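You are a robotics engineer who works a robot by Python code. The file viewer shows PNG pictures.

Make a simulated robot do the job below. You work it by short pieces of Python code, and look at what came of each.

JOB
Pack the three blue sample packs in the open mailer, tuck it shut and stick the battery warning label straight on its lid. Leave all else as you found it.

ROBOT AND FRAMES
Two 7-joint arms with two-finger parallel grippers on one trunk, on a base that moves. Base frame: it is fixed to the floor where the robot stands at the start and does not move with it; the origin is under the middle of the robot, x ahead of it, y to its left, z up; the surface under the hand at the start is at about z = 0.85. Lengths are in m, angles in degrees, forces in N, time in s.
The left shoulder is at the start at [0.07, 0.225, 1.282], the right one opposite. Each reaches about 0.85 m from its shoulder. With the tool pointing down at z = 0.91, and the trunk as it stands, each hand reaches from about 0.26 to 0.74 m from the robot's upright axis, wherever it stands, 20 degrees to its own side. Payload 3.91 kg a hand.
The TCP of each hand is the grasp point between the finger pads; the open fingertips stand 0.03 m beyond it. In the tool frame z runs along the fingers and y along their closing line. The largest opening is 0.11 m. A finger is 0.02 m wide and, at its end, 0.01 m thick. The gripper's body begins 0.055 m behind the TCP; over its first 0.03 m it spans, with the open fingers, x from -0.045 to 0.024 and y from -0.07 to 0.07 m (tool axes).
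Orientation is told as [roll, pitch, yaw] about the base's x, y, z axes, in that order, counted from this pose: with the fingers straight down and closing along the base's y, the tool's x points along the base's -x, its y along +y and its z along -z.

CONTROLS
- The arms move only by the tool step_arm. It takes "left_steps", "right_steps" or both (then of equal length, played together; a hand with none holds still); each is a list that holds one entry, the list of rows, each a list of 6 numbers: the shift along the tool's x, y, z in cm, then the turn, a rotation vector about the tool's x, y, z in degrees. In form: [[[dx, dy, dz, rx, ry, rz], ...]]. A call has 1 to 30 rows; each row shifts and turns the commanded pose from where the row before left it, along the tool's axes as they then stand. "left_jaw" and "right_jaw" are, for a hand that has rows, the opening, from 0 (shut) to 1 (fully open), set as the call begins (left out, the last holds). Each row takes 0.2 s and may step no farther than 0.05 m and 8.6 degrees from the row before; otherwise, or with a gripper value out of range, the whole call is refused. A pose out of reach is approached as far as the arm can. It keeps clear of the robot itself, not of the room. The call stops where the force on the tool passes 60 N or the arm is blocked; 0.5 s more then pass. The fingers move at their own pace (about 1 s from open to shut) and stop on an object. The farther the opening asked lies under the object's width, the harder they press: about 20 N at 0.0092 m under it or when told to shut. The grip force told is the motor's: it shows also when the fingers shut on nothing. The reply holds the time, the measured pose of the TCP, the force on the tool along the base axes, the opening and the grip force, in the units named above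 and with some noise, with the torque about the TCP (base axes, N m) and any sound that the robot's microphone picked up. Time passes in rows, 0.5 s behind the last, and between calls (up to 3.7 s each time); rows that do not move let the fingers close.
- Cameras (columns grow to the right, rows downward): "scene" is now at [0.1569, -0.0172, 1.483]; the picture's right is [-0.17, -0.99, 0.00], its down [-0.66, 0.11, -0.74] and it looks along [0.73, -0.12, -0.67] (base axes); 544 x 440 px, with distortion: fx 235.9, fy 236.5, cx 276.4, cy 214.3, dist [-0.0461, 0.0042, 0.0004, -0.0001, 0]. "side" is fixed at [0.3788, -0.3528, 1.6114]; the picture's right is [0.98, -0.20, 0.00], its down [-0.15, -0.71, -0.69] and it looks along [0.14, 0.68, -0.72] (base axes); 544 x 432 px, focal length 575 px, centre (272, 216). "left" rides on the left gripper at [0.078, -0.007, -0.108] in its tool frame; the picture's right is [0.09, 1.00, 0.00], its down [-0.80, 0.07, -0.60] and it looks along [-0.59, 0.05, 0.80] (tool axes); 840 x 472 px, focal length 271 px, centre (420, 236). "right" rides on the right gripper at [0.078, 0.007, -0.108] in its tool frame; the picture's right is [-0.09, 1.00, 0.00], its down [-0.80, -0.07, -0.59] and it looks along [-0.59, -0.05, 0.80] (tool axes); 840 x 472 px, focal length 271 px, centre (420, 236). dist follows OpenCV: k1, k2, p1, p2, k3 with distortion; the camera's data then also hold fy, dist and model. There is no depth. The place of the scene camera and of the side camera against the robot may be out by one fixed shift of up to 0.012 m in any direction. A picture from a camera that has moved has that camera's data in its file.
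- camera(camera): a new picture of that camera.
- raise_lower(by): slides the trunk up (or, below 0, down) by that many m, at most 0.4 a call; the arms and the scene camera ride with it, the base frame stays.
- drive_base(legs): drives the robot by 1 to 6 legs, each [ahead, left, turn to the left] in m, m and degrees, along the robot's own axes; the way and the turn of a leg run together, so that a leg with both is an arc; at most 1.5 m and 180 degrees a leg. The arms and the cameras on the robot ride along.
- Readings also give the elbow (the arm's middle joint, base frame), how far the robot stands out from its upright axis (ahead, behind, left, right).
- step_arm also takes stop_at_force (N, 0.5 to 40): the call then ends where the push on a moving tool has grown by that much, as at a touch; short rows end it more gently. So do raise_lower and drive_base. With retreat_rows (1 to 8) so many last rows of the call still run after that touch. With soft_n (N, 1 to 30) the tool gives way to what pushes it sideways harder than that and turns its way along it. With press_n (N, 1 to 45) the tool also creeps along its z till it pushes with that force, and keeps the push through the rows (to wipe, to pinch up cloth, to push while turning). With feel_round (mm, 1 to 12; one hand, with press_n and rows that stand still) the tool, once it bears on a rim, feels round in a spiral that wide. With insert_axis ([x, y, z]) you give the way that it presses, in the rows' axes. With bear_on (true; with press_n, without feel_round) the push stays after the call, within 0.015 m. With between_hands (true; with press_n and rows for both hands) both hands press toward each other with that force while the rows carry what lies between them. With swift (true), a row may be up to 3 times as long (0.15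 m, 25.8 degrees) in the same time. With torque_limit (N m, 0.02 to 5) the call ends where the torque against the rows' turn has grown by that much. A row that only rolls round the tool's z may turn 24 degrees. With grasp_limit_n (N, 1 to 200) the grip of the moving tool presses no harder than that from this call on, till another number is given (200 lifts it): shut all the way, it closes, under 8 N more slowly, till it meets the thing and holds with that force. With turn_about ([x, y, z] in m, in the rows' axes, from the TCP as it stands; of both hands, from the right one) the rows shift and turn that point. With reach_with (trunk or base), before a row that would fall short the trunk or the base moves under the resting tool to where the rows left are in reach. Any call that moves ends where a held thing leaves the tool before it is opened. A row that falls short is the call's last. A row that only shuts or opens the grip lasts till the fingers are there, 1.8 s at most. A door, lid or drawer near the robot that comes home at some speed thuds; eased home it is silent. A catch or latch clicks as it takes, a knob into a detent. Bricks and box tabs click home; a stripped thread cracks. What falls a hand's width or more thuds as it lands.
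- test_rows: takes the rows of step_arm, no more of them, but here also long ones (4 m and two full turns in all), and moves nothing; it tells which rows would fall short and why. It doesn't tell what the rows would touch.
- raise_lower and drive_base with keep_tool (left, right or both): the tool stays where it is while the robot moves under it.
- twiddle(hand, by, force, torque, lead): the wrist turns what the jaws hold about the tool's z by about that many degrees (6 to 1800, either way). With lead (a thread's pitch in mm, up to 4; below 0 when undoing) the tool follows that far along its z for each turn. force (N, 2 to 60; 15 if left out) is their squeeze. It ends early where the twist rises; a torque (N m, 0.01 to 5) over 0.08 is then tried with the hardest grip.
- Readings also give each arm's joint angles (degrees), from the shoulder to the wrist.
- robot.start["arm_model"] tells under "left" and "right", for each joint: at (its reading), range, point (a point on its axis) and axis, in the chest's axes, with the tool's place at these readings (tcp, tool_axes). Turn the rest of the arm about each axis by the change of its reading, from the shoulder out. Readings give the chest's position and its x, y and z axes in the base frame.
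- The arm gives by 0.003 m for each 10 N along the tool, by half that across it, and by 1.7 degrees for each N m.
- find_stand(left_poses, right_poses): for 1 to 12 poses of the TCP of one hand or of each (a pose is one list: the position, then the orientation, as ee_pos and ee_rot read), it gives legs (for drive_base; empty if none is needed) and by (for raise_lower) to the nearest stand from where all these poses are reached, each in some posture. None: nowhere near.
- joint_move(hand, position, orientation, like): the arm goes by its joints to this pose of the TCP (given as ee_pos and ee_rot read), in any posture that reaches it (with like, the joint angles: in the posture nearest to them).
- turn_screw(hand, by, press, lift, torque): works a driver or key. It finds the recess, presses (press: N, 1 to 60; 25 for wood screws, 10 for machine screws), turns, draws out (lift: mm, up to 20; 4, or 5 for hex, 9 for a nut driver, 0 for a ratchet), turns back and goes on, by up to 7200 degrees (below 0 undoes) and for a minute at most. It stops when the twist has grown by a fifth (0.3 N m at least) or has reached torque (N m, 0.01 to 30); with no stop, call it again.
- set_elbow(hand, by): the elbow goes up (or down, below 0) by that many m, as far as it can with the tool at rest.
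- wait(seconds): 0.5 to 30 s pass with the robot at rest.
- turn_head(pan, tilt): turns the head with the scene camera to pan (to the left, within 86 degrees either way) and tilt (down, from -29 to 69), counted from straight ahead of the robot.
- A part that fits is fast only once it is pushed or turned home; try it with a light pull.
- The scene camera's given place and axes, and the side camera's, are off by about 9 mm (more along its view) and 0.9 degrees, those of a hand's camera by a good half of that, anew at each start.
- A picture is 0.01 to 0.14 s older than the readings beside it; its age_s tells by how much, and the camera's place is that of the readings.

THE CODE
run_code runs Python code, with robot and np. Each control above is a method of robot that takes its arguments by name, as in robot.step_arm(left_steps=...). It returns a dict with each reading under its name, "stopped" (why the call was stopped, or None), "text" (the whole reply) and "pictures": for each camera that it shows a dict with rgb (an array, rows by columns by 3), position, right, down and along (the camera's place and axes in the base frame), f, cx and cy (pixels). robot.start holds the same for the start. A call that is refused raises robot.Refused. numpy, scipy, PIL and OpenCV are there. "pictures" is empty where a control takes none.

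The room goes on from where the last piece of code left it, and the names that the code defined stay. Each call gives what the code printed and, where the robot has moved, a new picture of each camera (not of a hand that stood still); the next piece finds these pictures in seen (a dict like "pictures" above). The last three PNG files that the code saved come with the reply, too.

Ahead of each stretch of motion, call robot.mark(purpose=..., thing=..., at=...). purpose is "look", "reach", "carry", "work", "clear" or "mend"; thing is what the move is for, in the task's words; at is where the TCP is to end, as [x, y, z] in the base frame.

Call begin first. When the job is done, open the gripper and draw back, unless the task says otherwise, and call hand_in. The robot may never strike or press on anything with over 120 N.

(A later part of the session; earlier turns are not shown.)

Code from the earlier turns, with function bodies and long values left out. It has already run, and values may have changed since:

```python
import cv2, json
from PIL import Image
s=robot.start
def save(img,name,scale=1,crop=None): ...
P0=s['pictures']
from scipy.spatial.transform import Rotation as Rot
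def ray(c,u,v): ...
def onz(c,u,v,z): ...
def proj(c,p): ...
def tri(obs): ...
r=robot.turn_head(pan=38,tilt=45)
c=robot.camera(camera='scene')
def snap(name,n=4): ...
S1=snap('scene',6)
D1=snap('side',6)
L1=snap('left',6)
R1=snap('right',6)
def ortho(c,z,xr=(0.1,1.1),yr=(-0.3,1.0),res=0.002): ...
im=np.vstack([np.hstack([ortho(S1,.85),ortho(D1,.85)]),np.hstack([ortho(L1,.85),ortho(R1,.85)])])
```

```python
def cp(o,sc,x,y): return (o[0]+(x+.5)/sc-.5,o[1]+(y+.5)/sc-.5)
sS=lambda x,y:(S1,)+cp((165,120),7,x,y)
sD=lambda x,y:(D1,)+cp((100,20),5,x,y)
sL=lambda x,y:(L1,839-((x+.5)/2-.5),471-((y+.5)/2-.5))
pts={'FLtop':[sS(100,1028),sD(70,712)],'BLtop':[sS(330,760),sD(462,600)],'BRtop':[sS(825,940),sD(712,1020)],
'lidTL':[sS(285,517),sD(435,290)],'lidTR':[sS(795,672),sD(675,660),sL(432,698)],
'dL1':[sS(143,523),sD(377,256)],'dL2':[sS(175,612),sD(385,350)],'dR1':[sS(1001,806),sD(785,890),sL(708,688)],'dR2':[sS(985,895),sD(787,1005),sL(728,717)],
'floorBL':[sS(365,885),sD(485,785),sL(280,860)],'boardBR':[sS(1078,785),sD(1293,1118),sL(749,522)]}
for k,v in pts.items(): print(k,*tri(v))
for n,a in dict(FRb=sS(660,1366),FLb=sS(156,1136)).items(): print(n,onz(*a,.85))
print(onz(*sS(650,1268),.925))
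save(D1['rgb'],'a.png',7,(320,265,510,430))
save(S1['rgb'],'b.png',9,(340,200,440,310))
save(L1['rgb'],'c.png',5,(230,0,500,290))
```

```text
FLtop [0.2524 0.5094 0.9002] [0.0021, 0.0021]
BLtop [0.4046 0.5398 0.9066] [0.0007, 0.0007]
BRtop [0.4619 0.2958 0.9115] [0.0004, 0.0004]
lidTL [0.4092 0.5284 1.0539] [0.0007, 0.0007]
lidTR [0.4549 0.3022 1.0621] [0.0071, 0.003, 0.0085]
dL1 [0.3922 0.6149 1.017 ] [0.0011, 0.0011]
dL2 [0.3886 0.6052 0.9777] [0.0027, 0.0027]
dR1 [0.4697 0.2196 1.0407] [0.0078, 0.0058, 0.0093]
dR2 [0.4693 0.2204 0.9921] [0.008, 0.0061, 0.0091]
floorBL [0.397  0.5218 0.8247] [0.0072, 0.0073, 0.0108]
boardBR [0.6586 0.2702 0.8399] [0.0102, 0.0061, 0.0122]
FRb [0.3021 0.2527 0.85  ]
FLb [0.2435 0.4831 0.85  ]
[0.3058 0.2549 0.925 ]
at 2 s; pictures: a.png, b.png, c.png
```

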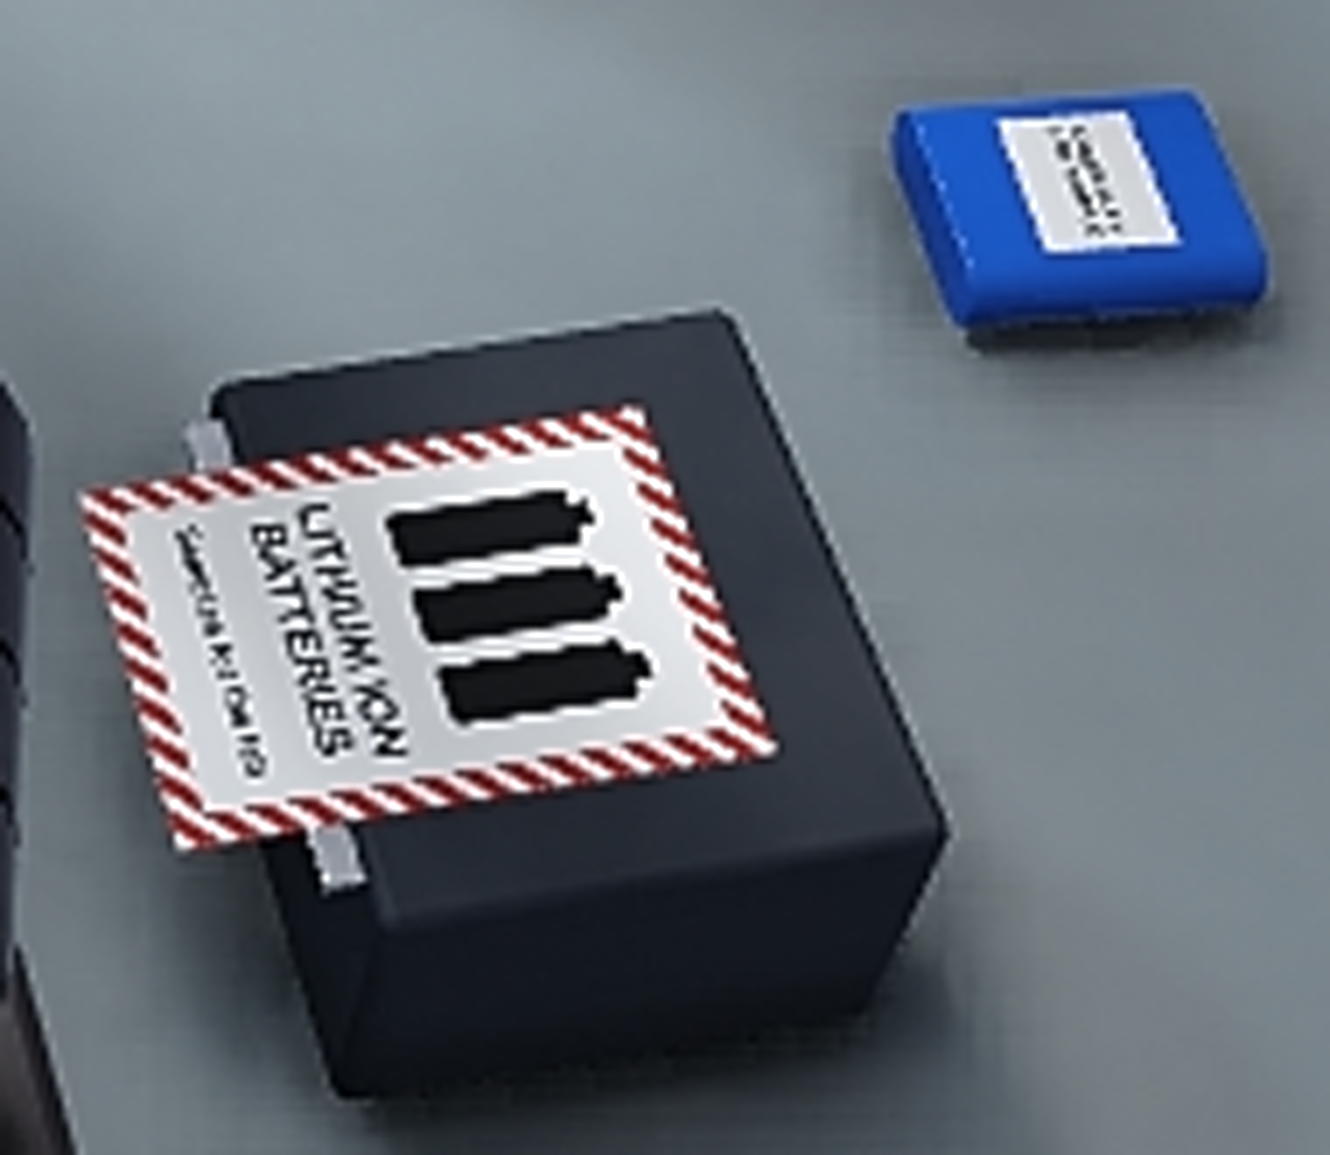

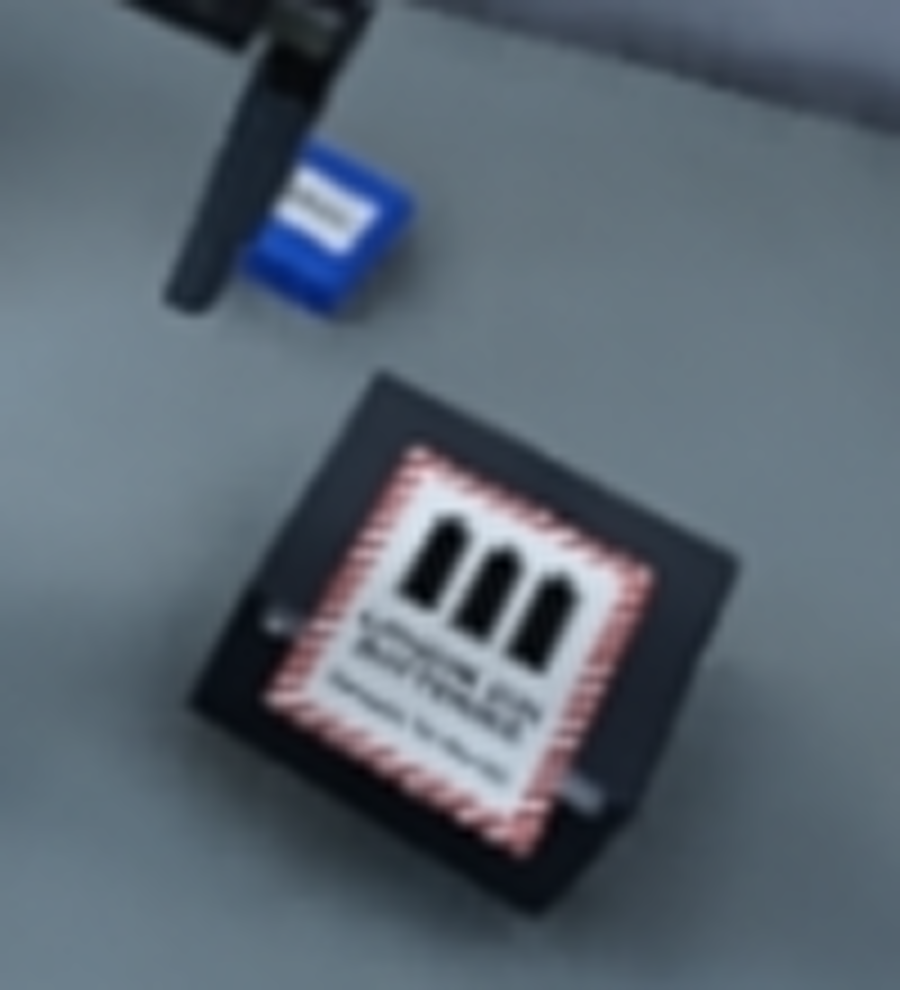

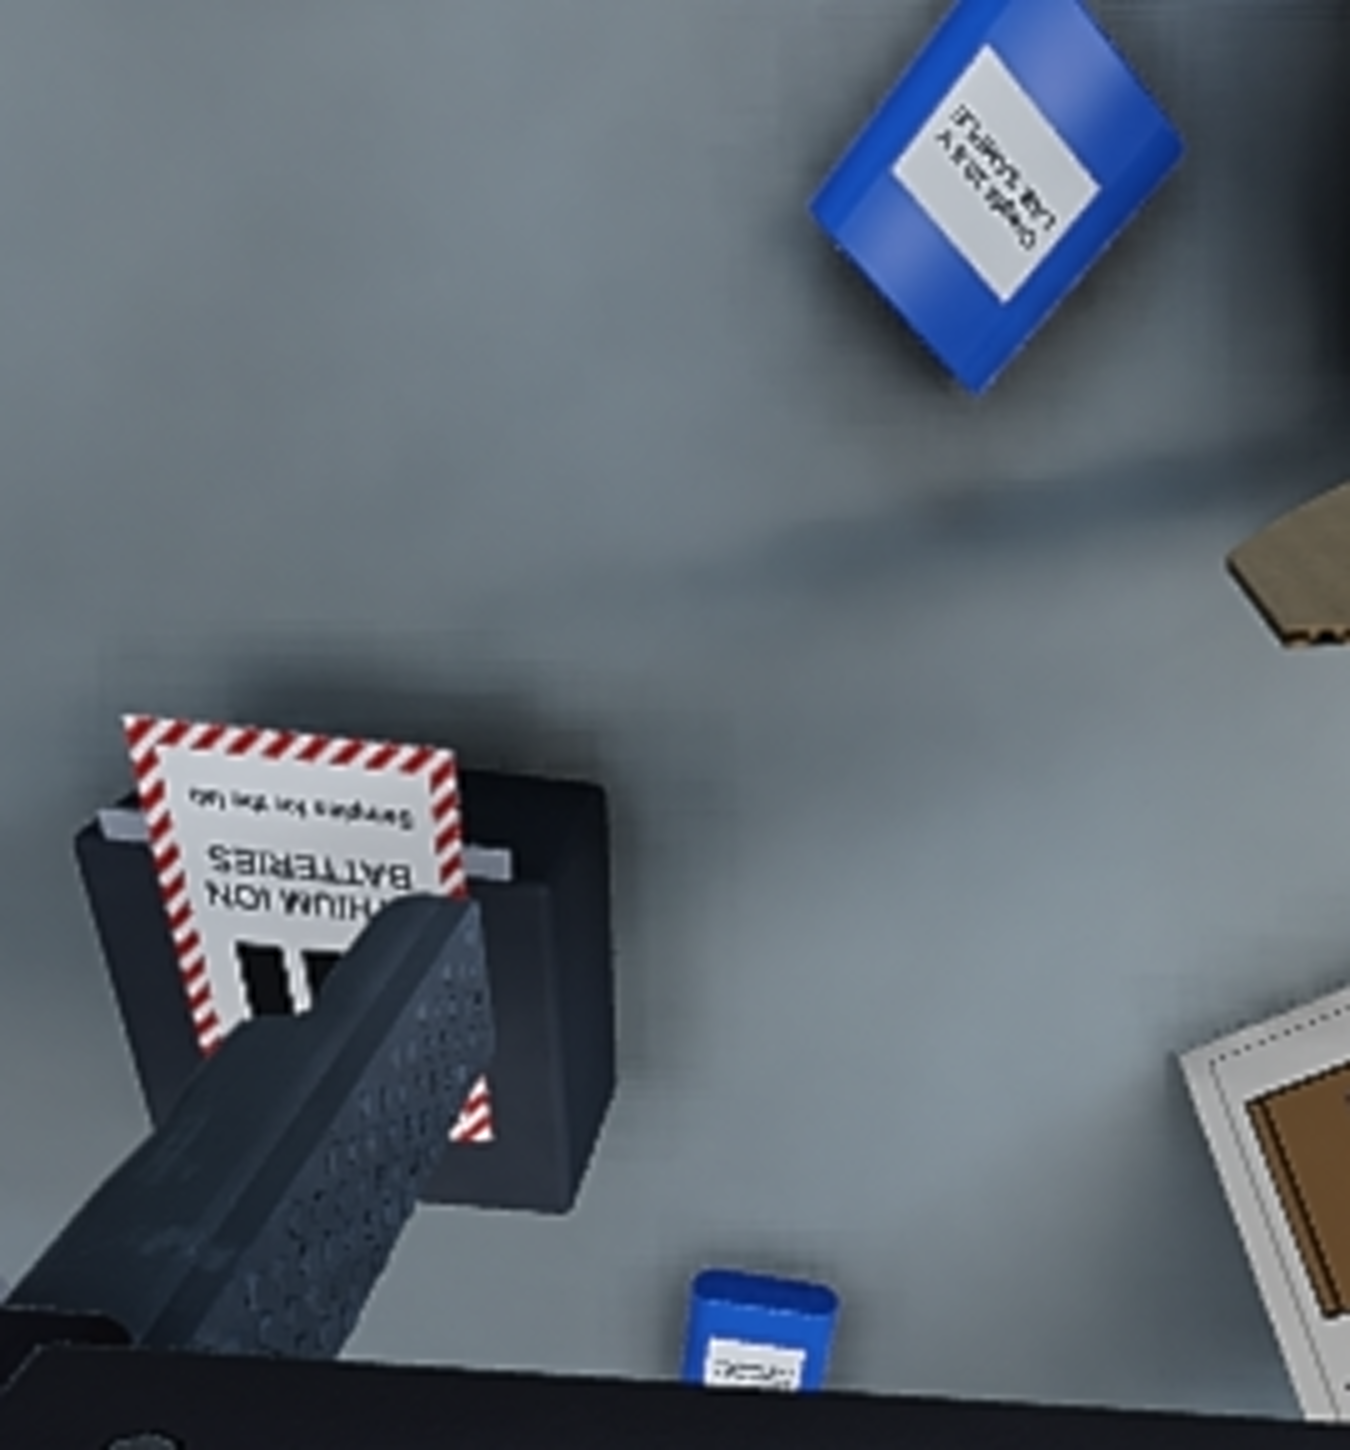

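```python
R0=np.diag([-1.,1,-1])
def RM(rpy): return Rot.from_euler('xyz',rpy,degrees=True).as_matrix()@R0
def RPY(R): return Rot.from_matrix(R@R0.T).as_euler('xyz',degrees=True)
def pose(r,h): return np.array(r[h+'_ee_pos']),RM(r[h+'_ee_rot'])
def zoom(c,crop,sc,lines=(),pts=(),grid=0):
    x0,y0,x1,y1=crop
    im=cv2.resize(c['rgb'][y0:y1,x0:x1],None,fx=sc,fy=sc,interpolation=cv2.INTER_CUBIC).copy()
    T=lambda p:((np.atleast_2d(proj(c,p))-[x0,y0]+.5)*sc-.5)
    for L in lines:
        L=np.array(L)
        if ((L-c['position'])@c['along']).min()<0.01: continue
        cv2.polylines(im,[np.clip(T(L)*16,-1e6,1e6).round().astype(np.int32)],False,(0,255,0),1,cv2.LINE_AA,4)
    for p in pts:
        u,v=T(p)[0]; cv2.circle(im,(int(round(u)),int(round(v))),3,(255,255,0),1)
    if grid:
        for u in range((x0//grid+1)*grid,x1,grid):
            X=int((u-x0+.5)*sc); cv2.line(im,(X,0),(X,8),(255,255,0),1); cv2.putText(im,str(u),(X-12,20),0,.4,(255,255,0),1)
        for v in range((y0//grid+1)*grid,y1,grid):
            Y=int((v-y0+.5)*sc); cv2.line(im,(0,Y),(8,Y),(255,255,0),1); cv2.putText(im,str(v),(10,Y+4),0,.4,(255,255,0),1)
    return im
def fingers(r,h):
    p,R=pose(r,h);o=r[h+'_opening']/2;L=[]
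    for sg in(-1,1):
        L.append([p+R@np.array([x,sg*y,.03]) for x,y in[(-.01,o),(.01,o),(.01,o+.01),(-.01,o+.01),(-.01,o)]])
        for x in(-.01,.01): L.append([p+R@np.array([x,sg*o,z]) for z in(.03,-.055)])
    L.append([p+R@np.array([x,y,-.055]) for x,y in[(-.045,-.07),(.024,-.07),(.024,.07),(-.045,.07),(-.045,-.07)]])
    return L
FL=fingers(r,'left')+fingers(r,'right')
save(np.vstack([zoom(L1,(170,160,680,370),3,fingers(r,'left')),zoom(R1,(180,160,690,370),3,fingers(r,'right'))]),'a.png')
save(np.hstack([zoom(D1,(250,120,340,240),8,FL),zoom(S1,(295,130,405,250),8,FL)]),'b.png')
save(np.hstack([zoom(P0['scene'],(80,180,380,300),5,FL)]),'c.png')
```

```text
at 2 s; pictures: a.png, b.png, c.png
```

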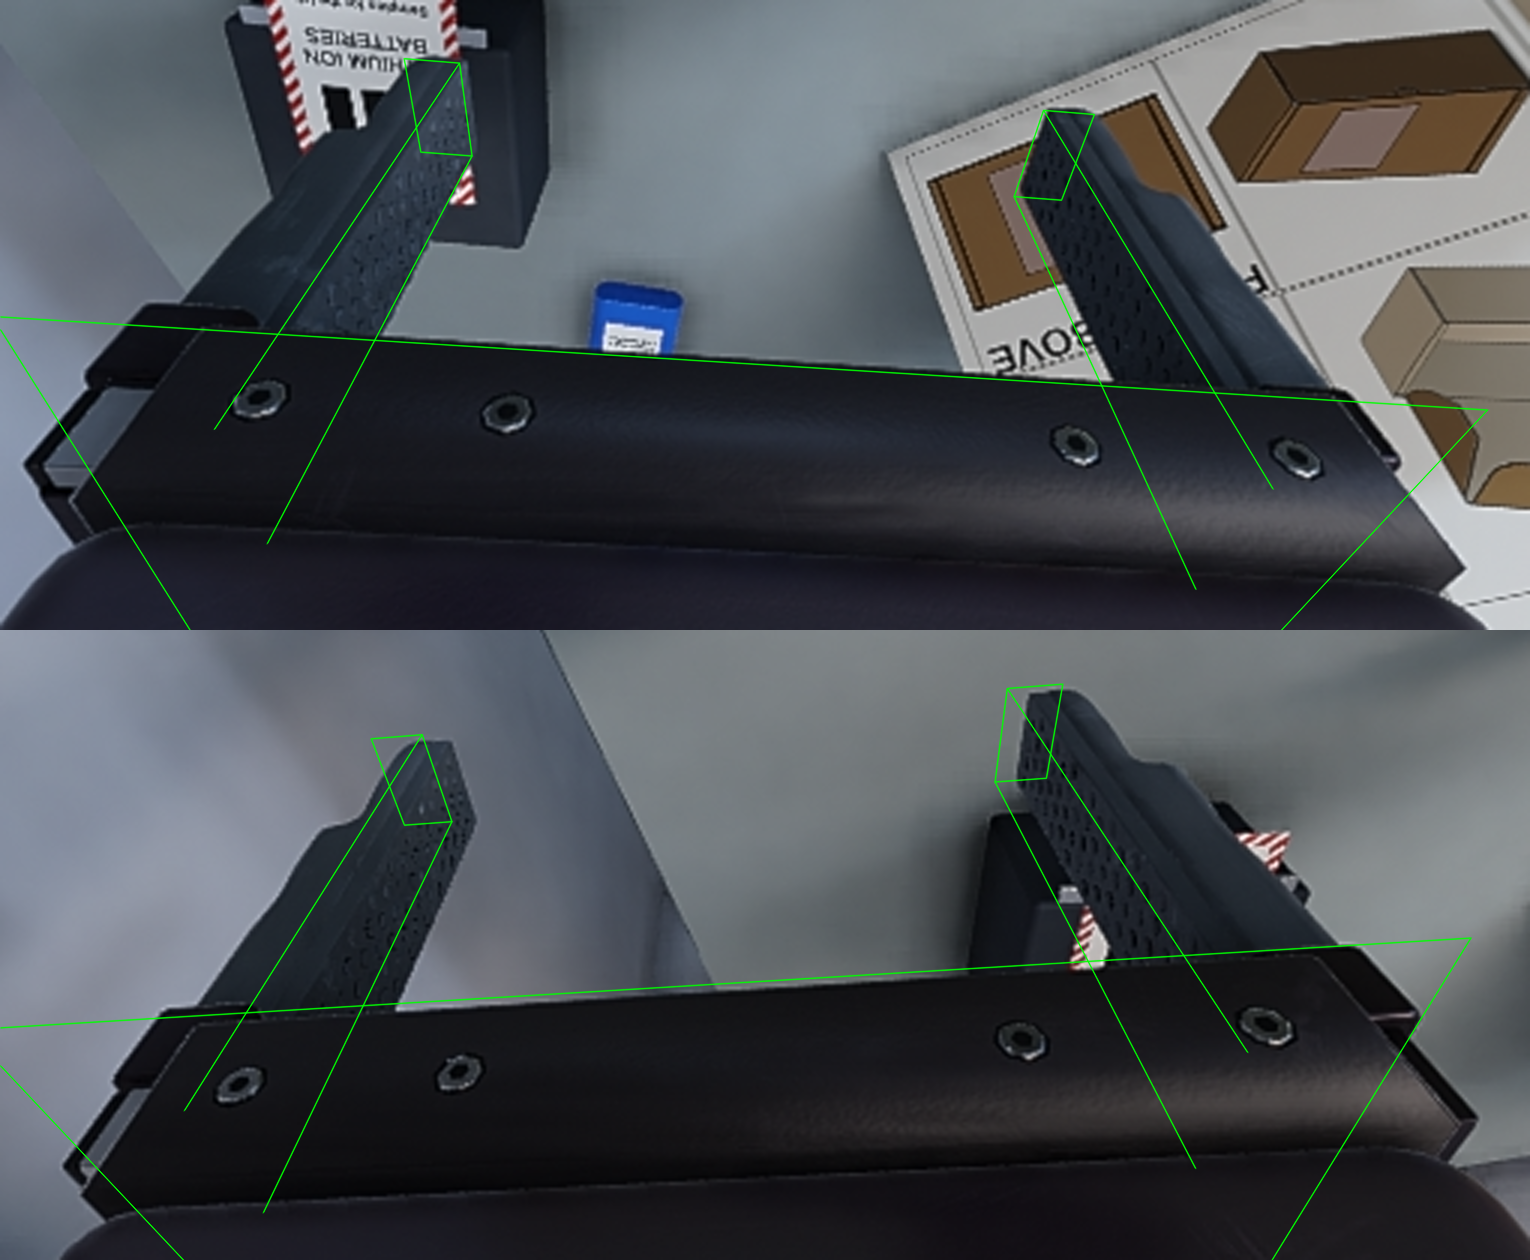

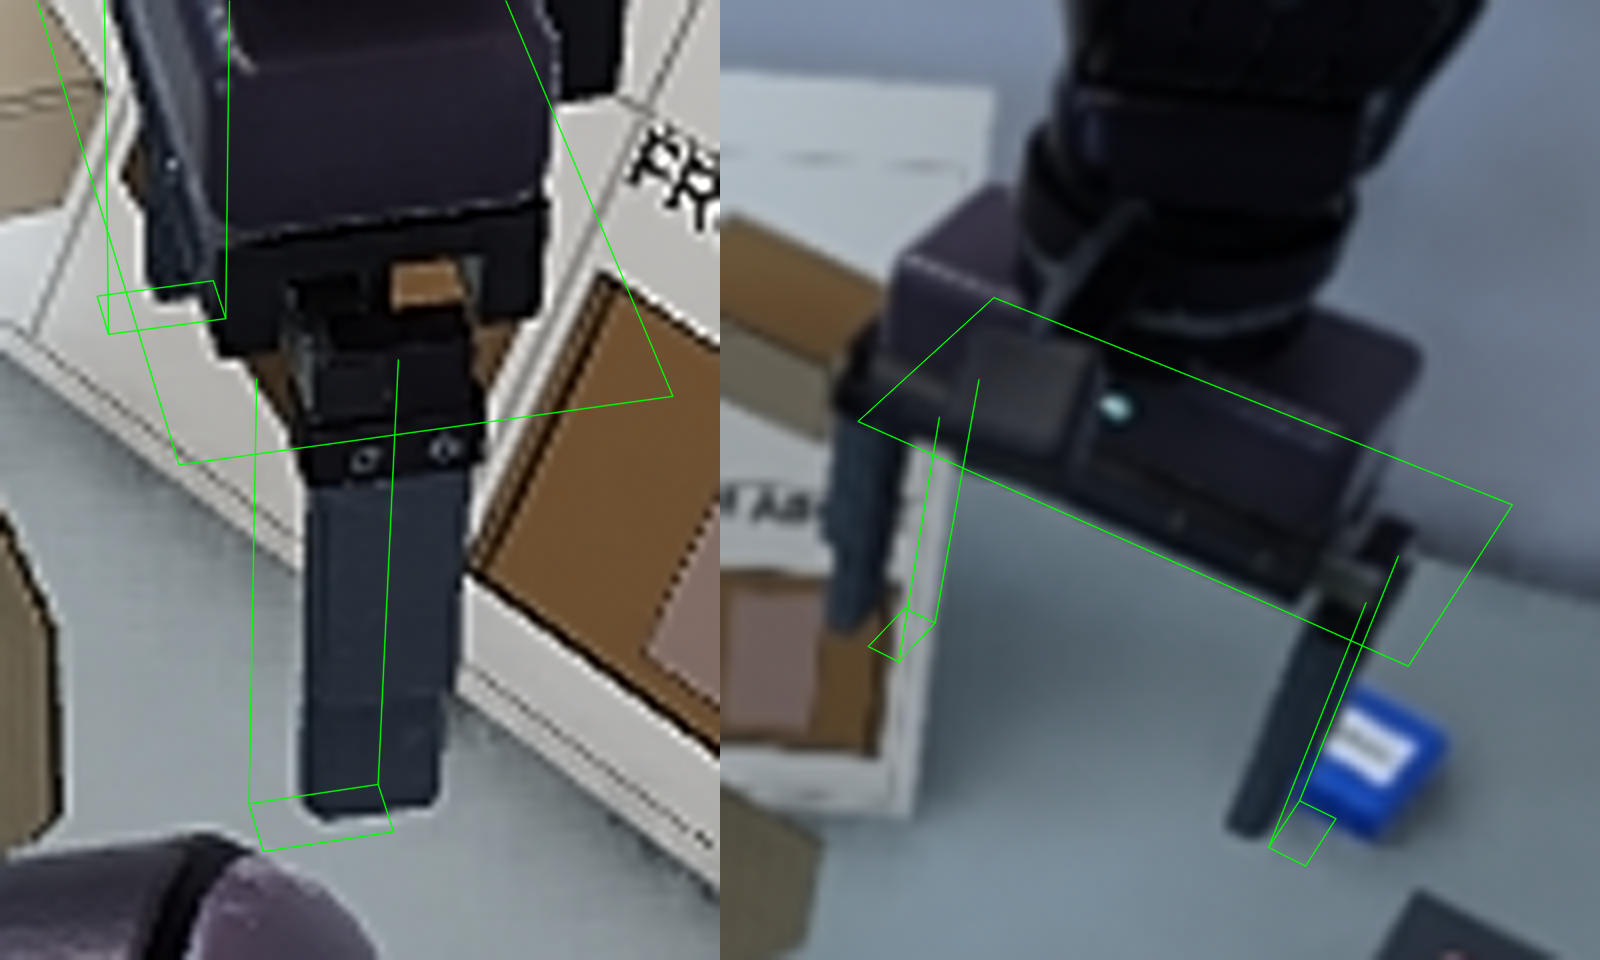

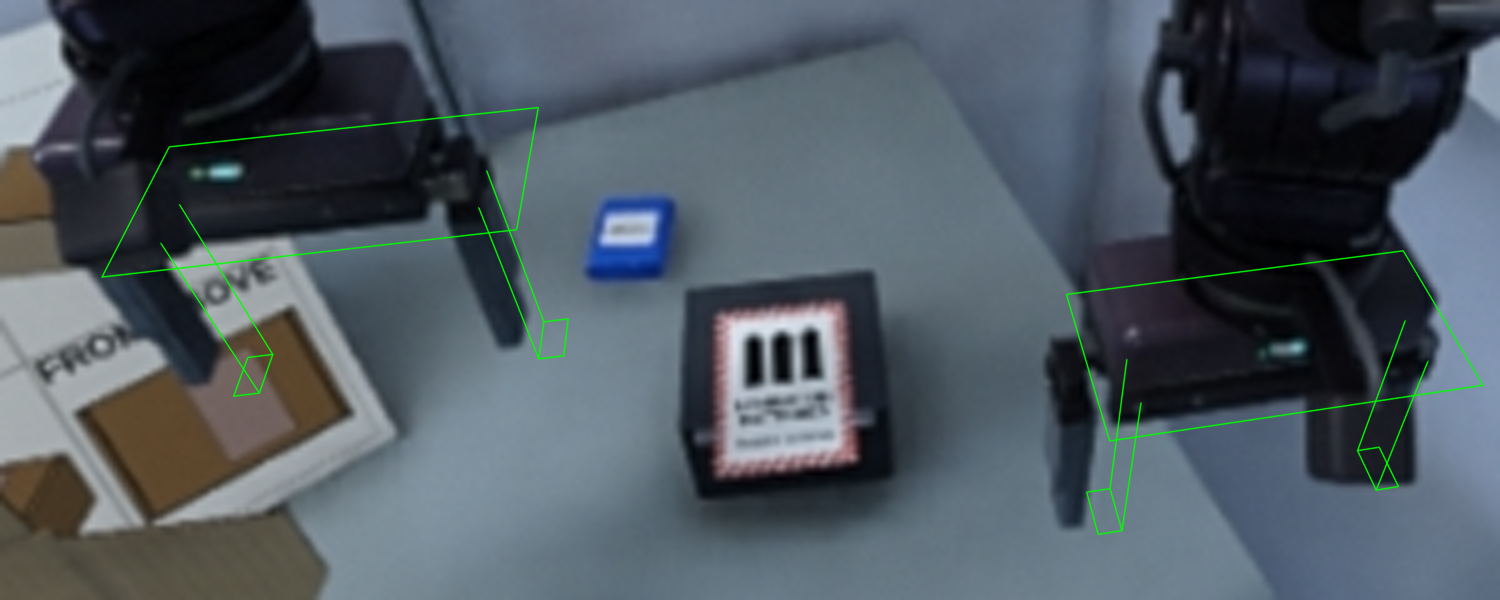

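```python
save(np.hstack([zoom(R1,(665,40,790,145),7),zoom(R1,(690,200,815,305),7)]),'a.png')
save(np.hstack([zoom(P0['scene'],(100,270,210,410),7),zoom(P0['scene'],(180,180,290,320),7)]),'b.png')
save(zoom(L1,(460,0,840,300),4),'c.png')
```

```text
at 2 s; pictures: a.png, b.png, c.png
```

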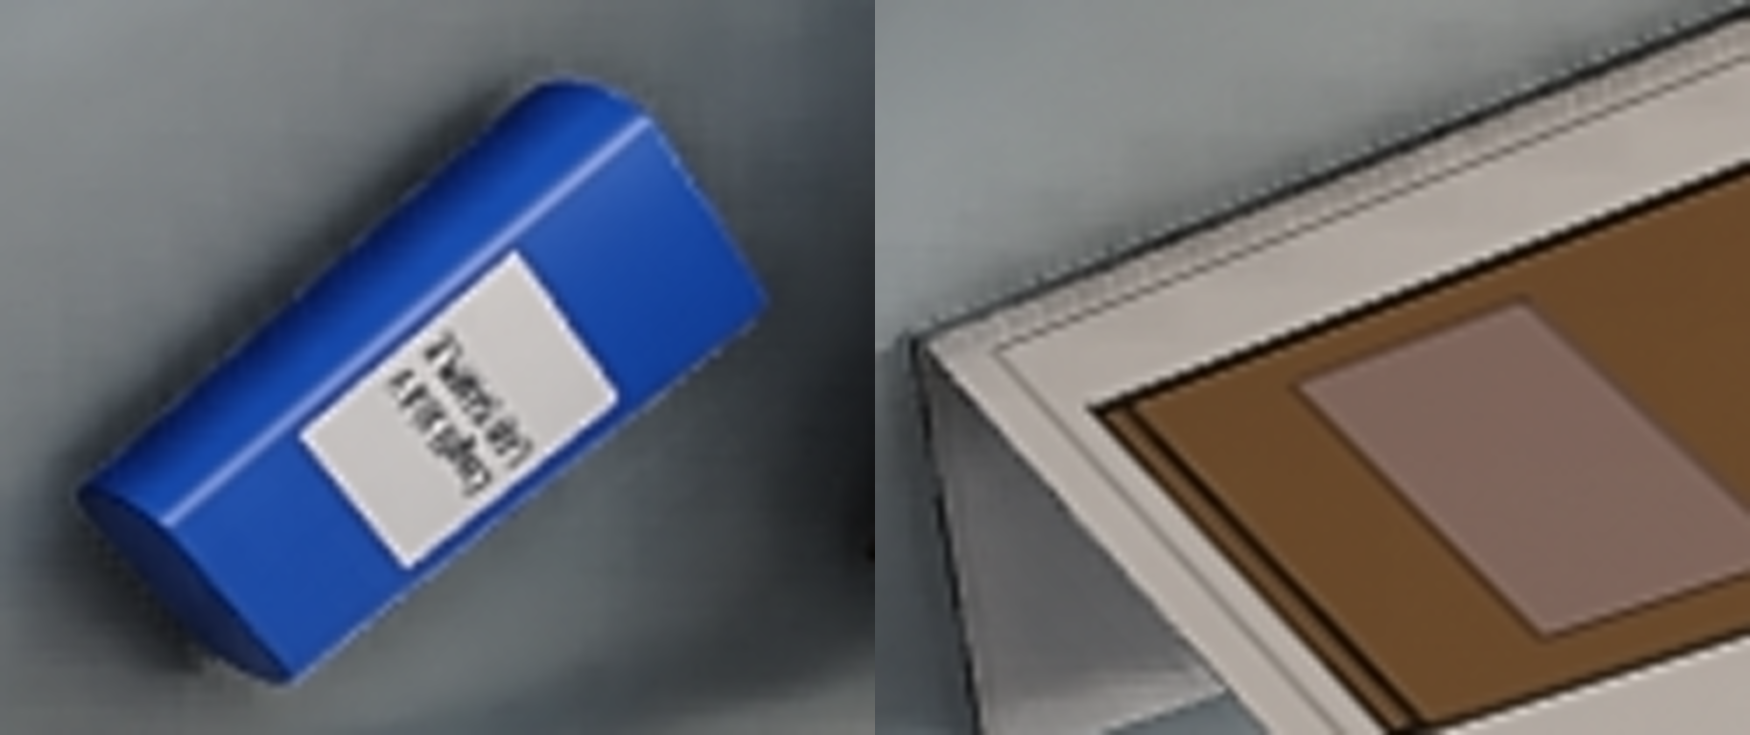

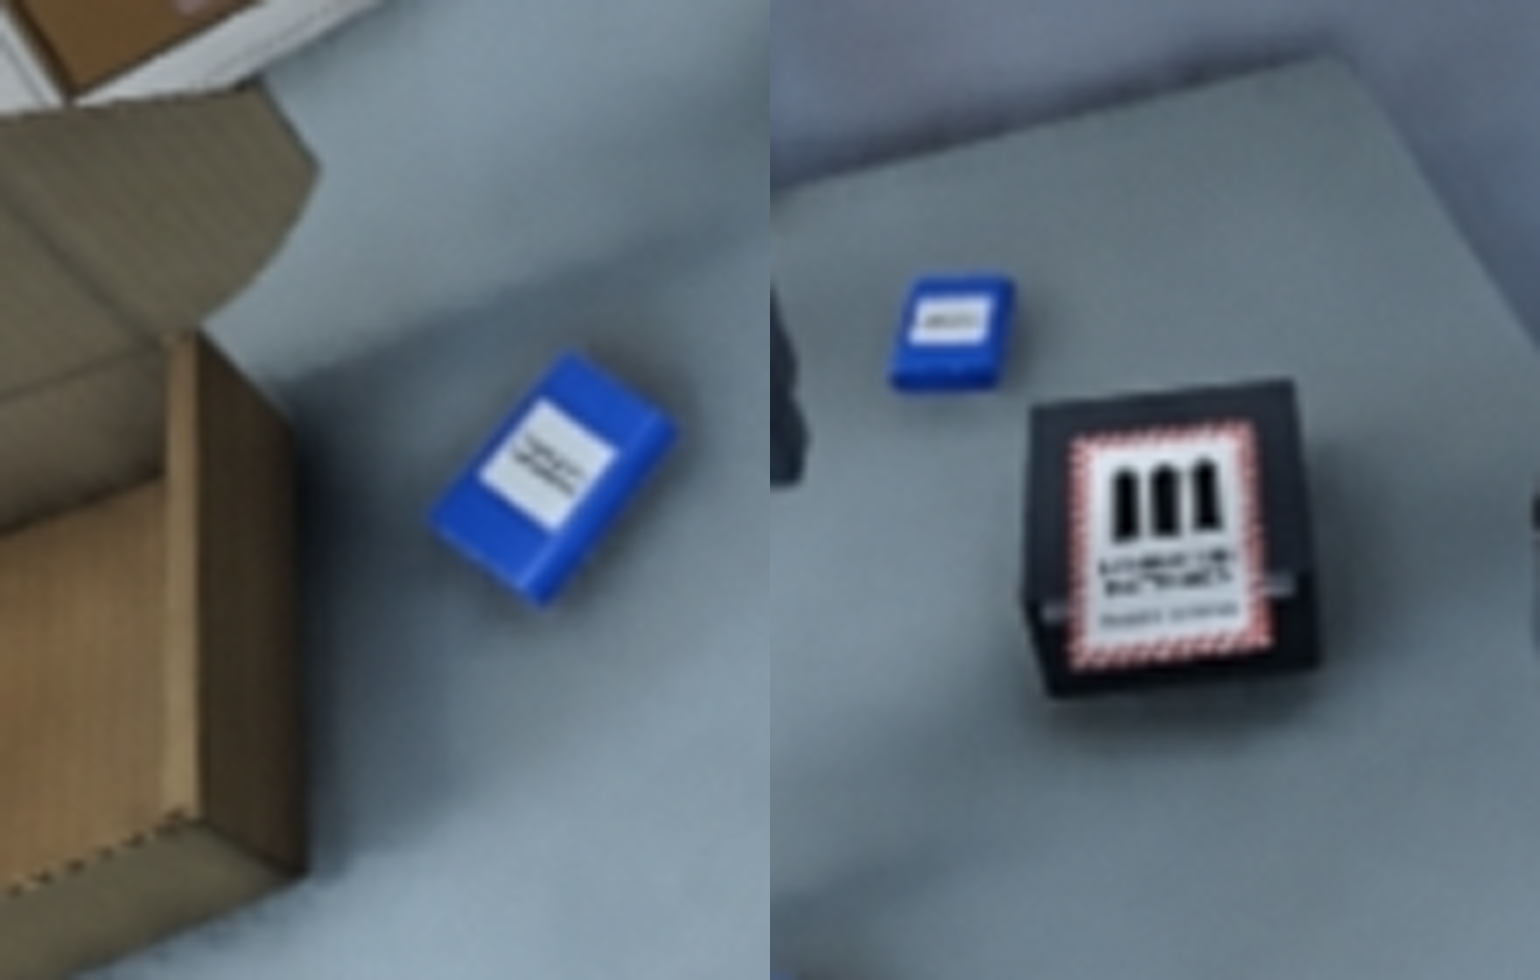

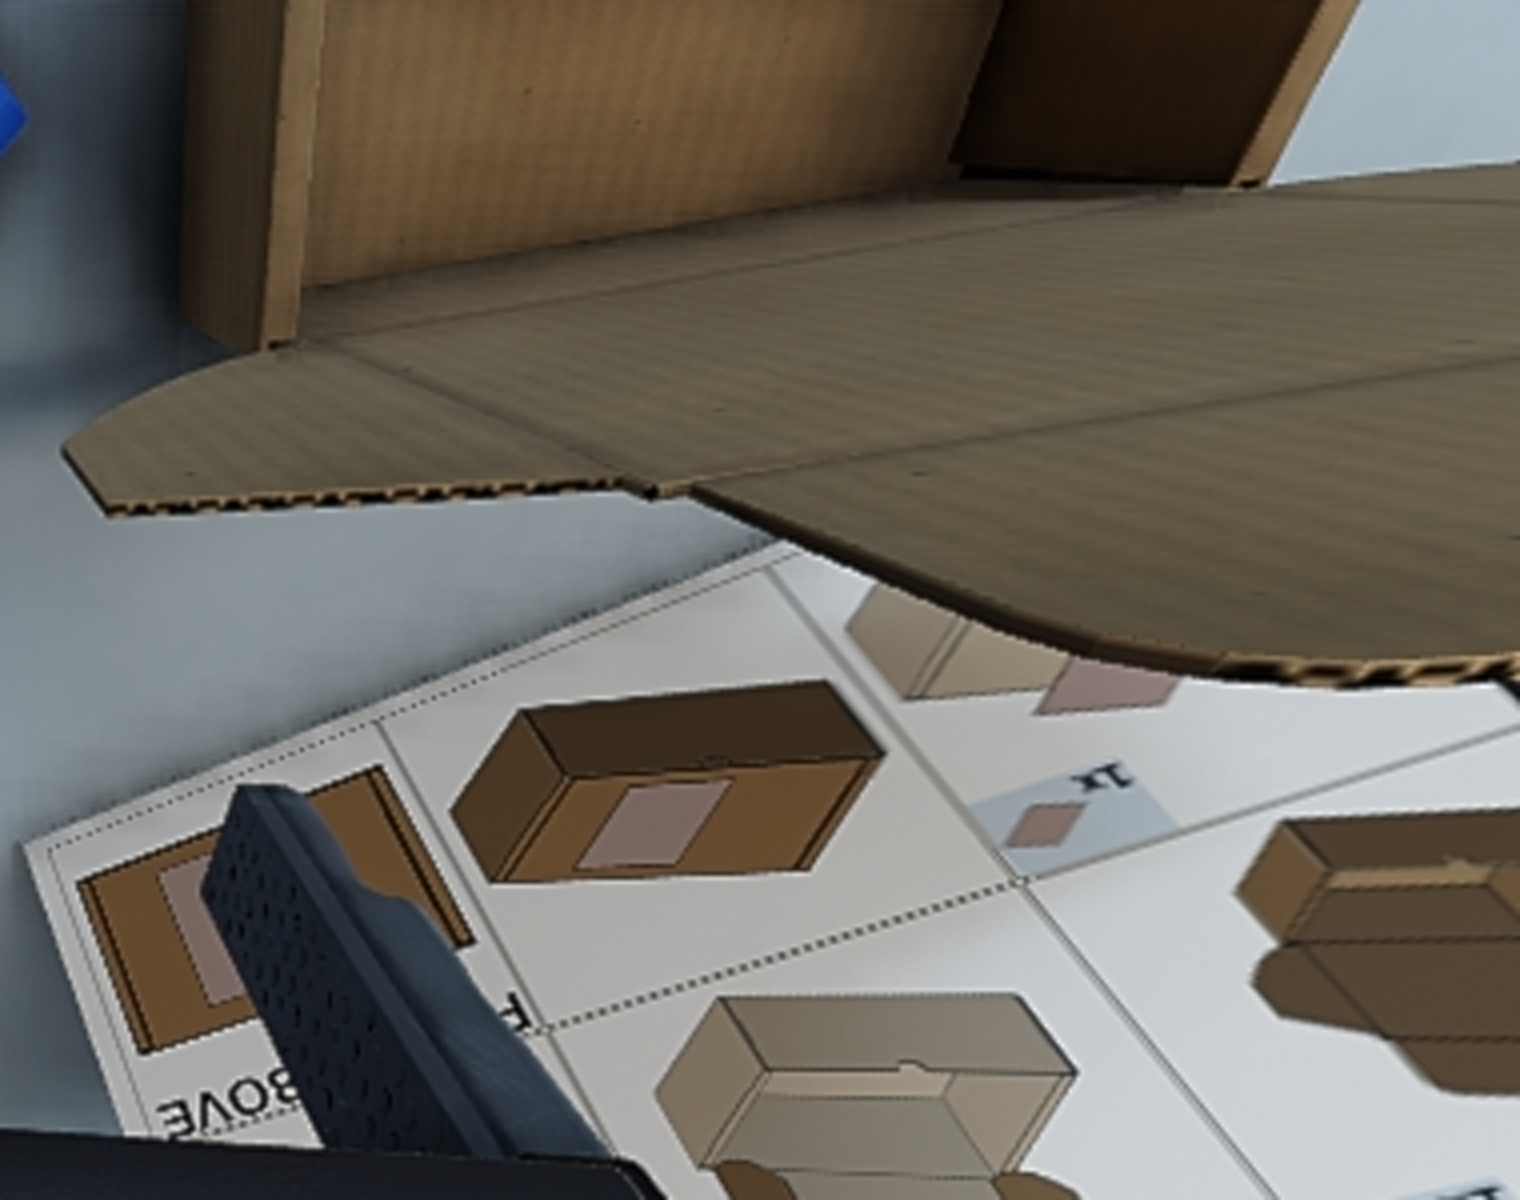

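```python
from scipy.optimize import least_squares
S0=P0['scene']
for c,n in[(S0,'scene'),(S1,'scene'),(D1,'side'),(L1,'left'),(R1,'right')]: c['name']=n
CAL={n:np.zeros(6) for n in['scene','side','left','right']};CAL['shift']=np.zeros(3)
def cal(c,C=None):
    C=C or CAL; k=C[c['name']]
    A=np.stack([c['right'],c['down'],c['along']],1)
    A2=A@Rot.from_rotvec(k[3:]).as_matrix()
    d=dict(c); d['position']=c['position']+A@k[:3]+(C['shift'] if c['name']=='scene' else 0)
    d['right'],d['down'],d['along']=A2.T
    return d
OBS=[] # (cam,name or 3d point,u,v,sigma)
def add(c,o,sc,d,off=(0,0),sig=.5):
    for k,(x,y) in (d.items() if isinstance(d,dict) else d):
        OBS.append((c,k)+cp(o,sc,x-off[0],y-off[1])+(sig,))
add(D1,(320,265),7,dict(lbNL=(80,492),lbNR=(176,850),lbFL=(642,406),lbFR=(778,750),bNL=(997,118),bNR=(1046,253),bFL=(1128,111),bFR=(1182,243)))
add(S1,(340,200),9,dict(lbNL=(263,699),lbNR=(527,858),lbFL=(415,443),lbFR=(657,570),bNR=(343,254),bFR=(381,208)))
add(L1,(230,0),5,dict(lbNR=(122,715),lbNL=(455,750),lbFL=(495,1140),a1=(988,44),a2=(892,170),a3=(1005,302),a4=(1101,187),bNR=(710,1338),bNL=(806,1349)))
add(S0,(180,180),7,dict(lbNL=(1071,670),lbNR=(1273,648),lbFL=(1072,436),lbFR=(1252,421),bNL=(909,344),bNR=(985,342),bFL=(918,297),bFR=(996,296)),off=(770,0))
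add(R1,(665,40),7,dict(a1=(516,251),a2=(299,435),a3=(408,569),a4=(619,398)))
add(S0,(100,270),7,dict(a1=(552,532),a2=(616,449),a3=(541,398),a4=(478,478),BRt=(198,330),FRt=(198,820),FRb=(306,876),dR1=(260,82),dR2=(322,168)))
add(S1,(165,120),7,dict(a1=(948,1286),a2=(1028,1268),a3=(999,1179),a4=(920,1194),pBR=(1048,733),pTL=(817,562),FRt=(650,1268),FRb=(660,1366),dR1=(1001,806),dR2=(985,895),dL1=(143,523),FLt=(100,1028)))
add(S1,(165,120),7,dict(BRt=(825,940),BLt=(330,760),dL2=(175,612),lidTL=(285,517),lidTR=(795,672),flBL=(365,885)),sig=1)
add(D1,(100,20),5,dict(pBR=(1287,1033),pTR=(1385,843),pBL=(1043,855),pTL=(1127,671),FLt=(70,712),dL1=(377,256),dR1=(785,890),dR2=(787,1005)))
add(D1,(100,20),5,dict(BRt=(712,1020),BLt=(462,600),dL2=(385,350),lidTL=(435,290),lidTR=(675,660),flBL=(485,785)),sig=1.5)
add(L1,(460,0),4,dict(pBR=(78,884),pTR=(141,1054),pBL=(380,767),pTL=(474,941),BRt=(261,350),dR1=(107,511),dR2=(63,450),BLt=(1268,187),lidTR=(650,492),flBL=(958,178)))
add(R1,(690,200),7,dict(pBR=(1089,408)),off=(875,0))
add(S0,(80,180),5,dict(pBR=(354,414),pTR=(294,308),pBL=(152,522),pTL=(77,413)))
add(R1,(0,0),1,dict(tab=(317,66)),sig=1);add(S0,(0,0),2.5,dict(tab=(897,840)),sig=.7)
def TP(r,h,x,y,z): p,R=pose(r,h); return p+R@np.array([x,y,z])
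add(L1,(170,160),3,[(TP(r,'left',.01,-.055,.03),(464,62)),(TP(r,'left',-.01,-.055,.03),(475,152)),(TP(r,'left',.01,.055,.03),(1045,110)),(TP(r,'left',-.01,.055,.03),(1018,193))],sig=1)
add(R1,(170+10,160),3,[(TP(r,'right',.01,-.055,.03),(452,741)),(TP(r,'right',-.01,-.055,.03),(477,823)),(TP(r,'right',.01,.055,.03),(1030,693)),(TP(r,'right',-.01,.055,.03),(1017,785))],sig=1,off=(0,630))
add(D1,(250,120),8,[(TP(r,'left',0,-.064,.029),(375,813))],sig=1)
add(S1,(295,130),8,[(TP(r,'left',.01,-.06,.03),(1245,835)),(TP(r,'left',.01,.06,.03),(843,630))],sig=.7,off=(720,0))
add(S0,(80,180),5,[(TP(r,'left',.01,-.06,.03),(511,347)),(TP(r,'left',.01,.06,.03),(200,384)),(TP(r,'right',.01,.06,.03),(1071,526))],sig=.7)
PT={};CONS=[]
def bundle(verbose=True):
    names=sorted({o[1] for o in OBS if isinstance(o[1],str)})
    names=[n for n in names if sum(1 for o in OBS if isinstance(o[1],str) and o[1]==n)>1]
    for n in names:
        if n not in PT: PT[n]=tri([(cal(o[0]),o[2],o[3]) for o in OBS if isinstance(o[1],str) and o[1]==n])[0]
    cn=['scene','side','left','right']
    ob=[o for o in OBS if not isinstance(o[1],str) or o[1] in names]
    grp={}
    for o in ob: grp.setdefault(id(o[0]),[]).append(o)
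    ob=[o for g in grp.values() for o in g]
    def un(x):
        C={n:x[6*i:6*i+6] for i,n in enumerate(cn)};C['shift']=x[24:27]
        return C,{n:x[27+3*i:30+3*i] for i,n in enumerate(names)}
    def f(x):
        C,P=un(x);res=[]
        for g in grp.values():
            c=cal(g[0][0],C)
            uv=np.atleast_2d(proj(c,[P[o[1]] if isinstance(o[1],str) else o[1] for o in g]))
            res.append(((uv-np.array([o[2:4] for o in g]))/np.array([[o[4]] for o in g])).ravel())
        for n,(a,b) in zip(cn,[(.006,.6),(.009,.6),(.003,.35),(.003,.35)]):
            res.append(C[n][:3]/np.array([a,a,a*1.4]));res.append(C[n][3:]/np.radians(b))
        res.append(C['shift']/.006)
        for cf in CONS: res.append(np.atleast_1d(cf(P)))
        return np.concatenate(res)
    x0=np.concatenate([CAL[n] for n in cn]+[CAL['shift']]+[PT[n] for n in names])
    so=least_squares(f,x0,loss='soft_l1',f_scale=1.5,x_scale=.001)
    C,P=un(so.x);CAL.update(C);PT.update(P)
    e=so.fun[:2*len(ob)].reshape(-1,2)
    print('rms',np.sqrt((e**2).mean()))
    for o,ee in zip(ob,e):
        if np.abs(ee).max()>2.5: print('  big',o[0]['name'],o[1],ee)
    for n in cn: print(n,CAL[n][:3]*1000,np.degrees(CAL[n][3:]))
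    print(CAL['shift']*1000)
    if verbose:
        for n in names: print(n,PT[n])
bundle()
```

```text
rms 0.4877280479631618
scene [1.244  0.1098 4.7386] [-0.3303  0.8317 -0.2873]
side [-3.4695 -0.3689 -0.534 ] [-0.3968 -0.3309 -0.3664]
left [-1.0006 -0.2028 -0.7839] [-0.2297  0.1606  0.0092]
right [-5.4226 -0.5688 -2.2168] [-0.007   0.1268  0.1585]
[-1.0152 -5.4711 -1.4483]
BLt [0.3945 0.4962 0.934 ]
BRt [0.4494 0.2691 0.9342]
FLt [0.2491 0.4605 0.9336]
FRb [0.3055 0.2354 0.8519]
FRt [0.3062 0.2366 0.9293]
a1 [0.3929 0.1646 0.8663]
a2 [0.4166 0.1452 0.867 ]
a3 [0.4391 0.1733 0.8677]
a4 [0.4154 0.1928 0.8665]
bFL [0.8151 0.133  0.8665]
bFR [0.8092 0.0946 0.869 ]
bNL [0.7837 0.1361 0.8666]
bNR [0.7791 0.099  0.8671]
dL1 [0.3793 0.5589 1.0429]
dL2 [0.3762 0.5496 1.0066]
dR1 [0.4646 0.2097 1.0471]
dR2 [0.4647 0.2101 0.9987]
flBL [0.3946 0.4996 0.8415]
lbFL [0.6536 0.0464 0.923 ]
lbFR [ 0.6508 -0.0314  0.9256]
lbNL [0.5379 0.0494 0.922 ]
lbNR [ 0.5357 -0.028   0.9226]
lidTL [0.3963 0.483  1.075 ]
lidTR [0.4479 0.2843 1.0737]
pBL [0.5883 0.3795 0.8762]
pBR [0.6506 0.2776 0.8754]
pTL [0.621  0.4001 0.9412]
pTR [0.6831 0.2968 0.9419]
tab [ 0.3466 -0.2807  0.8484]
at 2 s; pictures: none, as the robot has not moved
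```

```python
s0,s1,d1,l1,r1=[cal(c) for c in(S0,S1,D1,L1,R1)]
print('wall foot',onz(s0,340,352,0),onz(s0,388,439,0),onz(r1,303,0,0),onz(r1,330,58,0))
for z in(0,.3,.45,.6): print('dark',z,onz(s1,188,352,z),onz(s1,160,335,z),onz(s1,183,370,z),onz(s1,125,343,z))
print('base',onz(s0,277,427,.25),onz(s1,262,402,.25))
print('legs',onz(s1,160,328,0),onz(s0,303,395,0))
print('edge',onz(s1,133,289,.848),onz(s1,400,422,.848),onz(d1,33,72,.848),onz(s0,260,188,.848),onz(s1,178,149,.848))
print('board',tri([(s1,329,141),(d1,442,82)]),onz(s1,200,221,.848),onz(d1,358.5,243.5,.848),onz(d1,426,193,.848))
g=(255*(S1['rgb']/255.)**.6).astype(np.uint8)
save(g,'a.png',6,(90,270,320,440))
save(g,'b.png',6,(0,80,230,260))
B=np.mean([PT[k] for k in('bNL','bNR','bFL','bFR')],0);A=np.mean([PT[k] for k in('a1','a2','a3','a4')],0);print(A,B)
for pit in(0,-10,-20,-25):
    print(pit,robot.find_stand(left_poses=[[B[0]+.02*np.sin(np.radians(pit)),B[1],.882,0,pit,-7]])['text'])
```

```text
wall foot [ 0.5332 -0.4836  0.    ] [ 0.1278 -0.5722  0.    ] [ 0.1988 -0.5457  0.    ] [ 0.3653 -0.502   0.    ]
dark 0 [0.1299 0.6578 0.    ] [0.0841 0.8603 0.    ] [0.0561 0.608  0.    ] [-0.0714  0.9814  0.    ]
dark 0.3 [0.1313 0.5353 0.3   ] [0.0948 0.6966 0.3   ] [0.0725 0.4956 0.3   ] [-0.029  0.793  0.3  ]
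dark 0.45 [0.1319 0.4741 0.45  ] [0.1001 0.6147 0.45  ] [0.0807 0.4394 0.45  ] [-0.0078  0.6987  0.45  ]
dark 0.6 [0.1326 0.4128 0.6   ] [0.1055 0.5328 0.6   ] [0.0889 0.3833 0.6   ] [0.0133 0.6045 0.6   ]
base [ 0.2504 -0.0606  0.25  ] [0.1992 0.1625 0.25  ]
legs [0.1076 0.8949 0.    ] [ 0.3719 -0.2221  0.    ]
edge [0.1381 0.5664 0.848 ] [ 0.3126 -0.1378  0.848 ] [0.0467 0.9312 0.848 ] [ 1.0183 -0.1105  0.848 ] [0.6892 1.1112 0.848 ]
board (array([0.7769, 0.3357, 1.1132]), [0.0001, 0.0001]) [0.4314 0.6227 0.848 ] [0.6512 0.261  0.848 ] [0.8143 0.3574 0.848 ]
[0.416  0.169  0.8669] [0.7968 0.1157 0.8673]
0 legs: [[0.225, 0.075, 0.0], [0.0, 0.0, -15.0]]
by: 0.0
-10 legs: [[0.225, 0.075, 0.0]]
by: -0.1
-20 legs: [[0.15, 0.0, 0.0]]
by: -0.1
-25 legs: [[0.15, 0.0, 0.0]]
by: -0.1
at 2 s; pictures: scene, side, a.png, b.png
```

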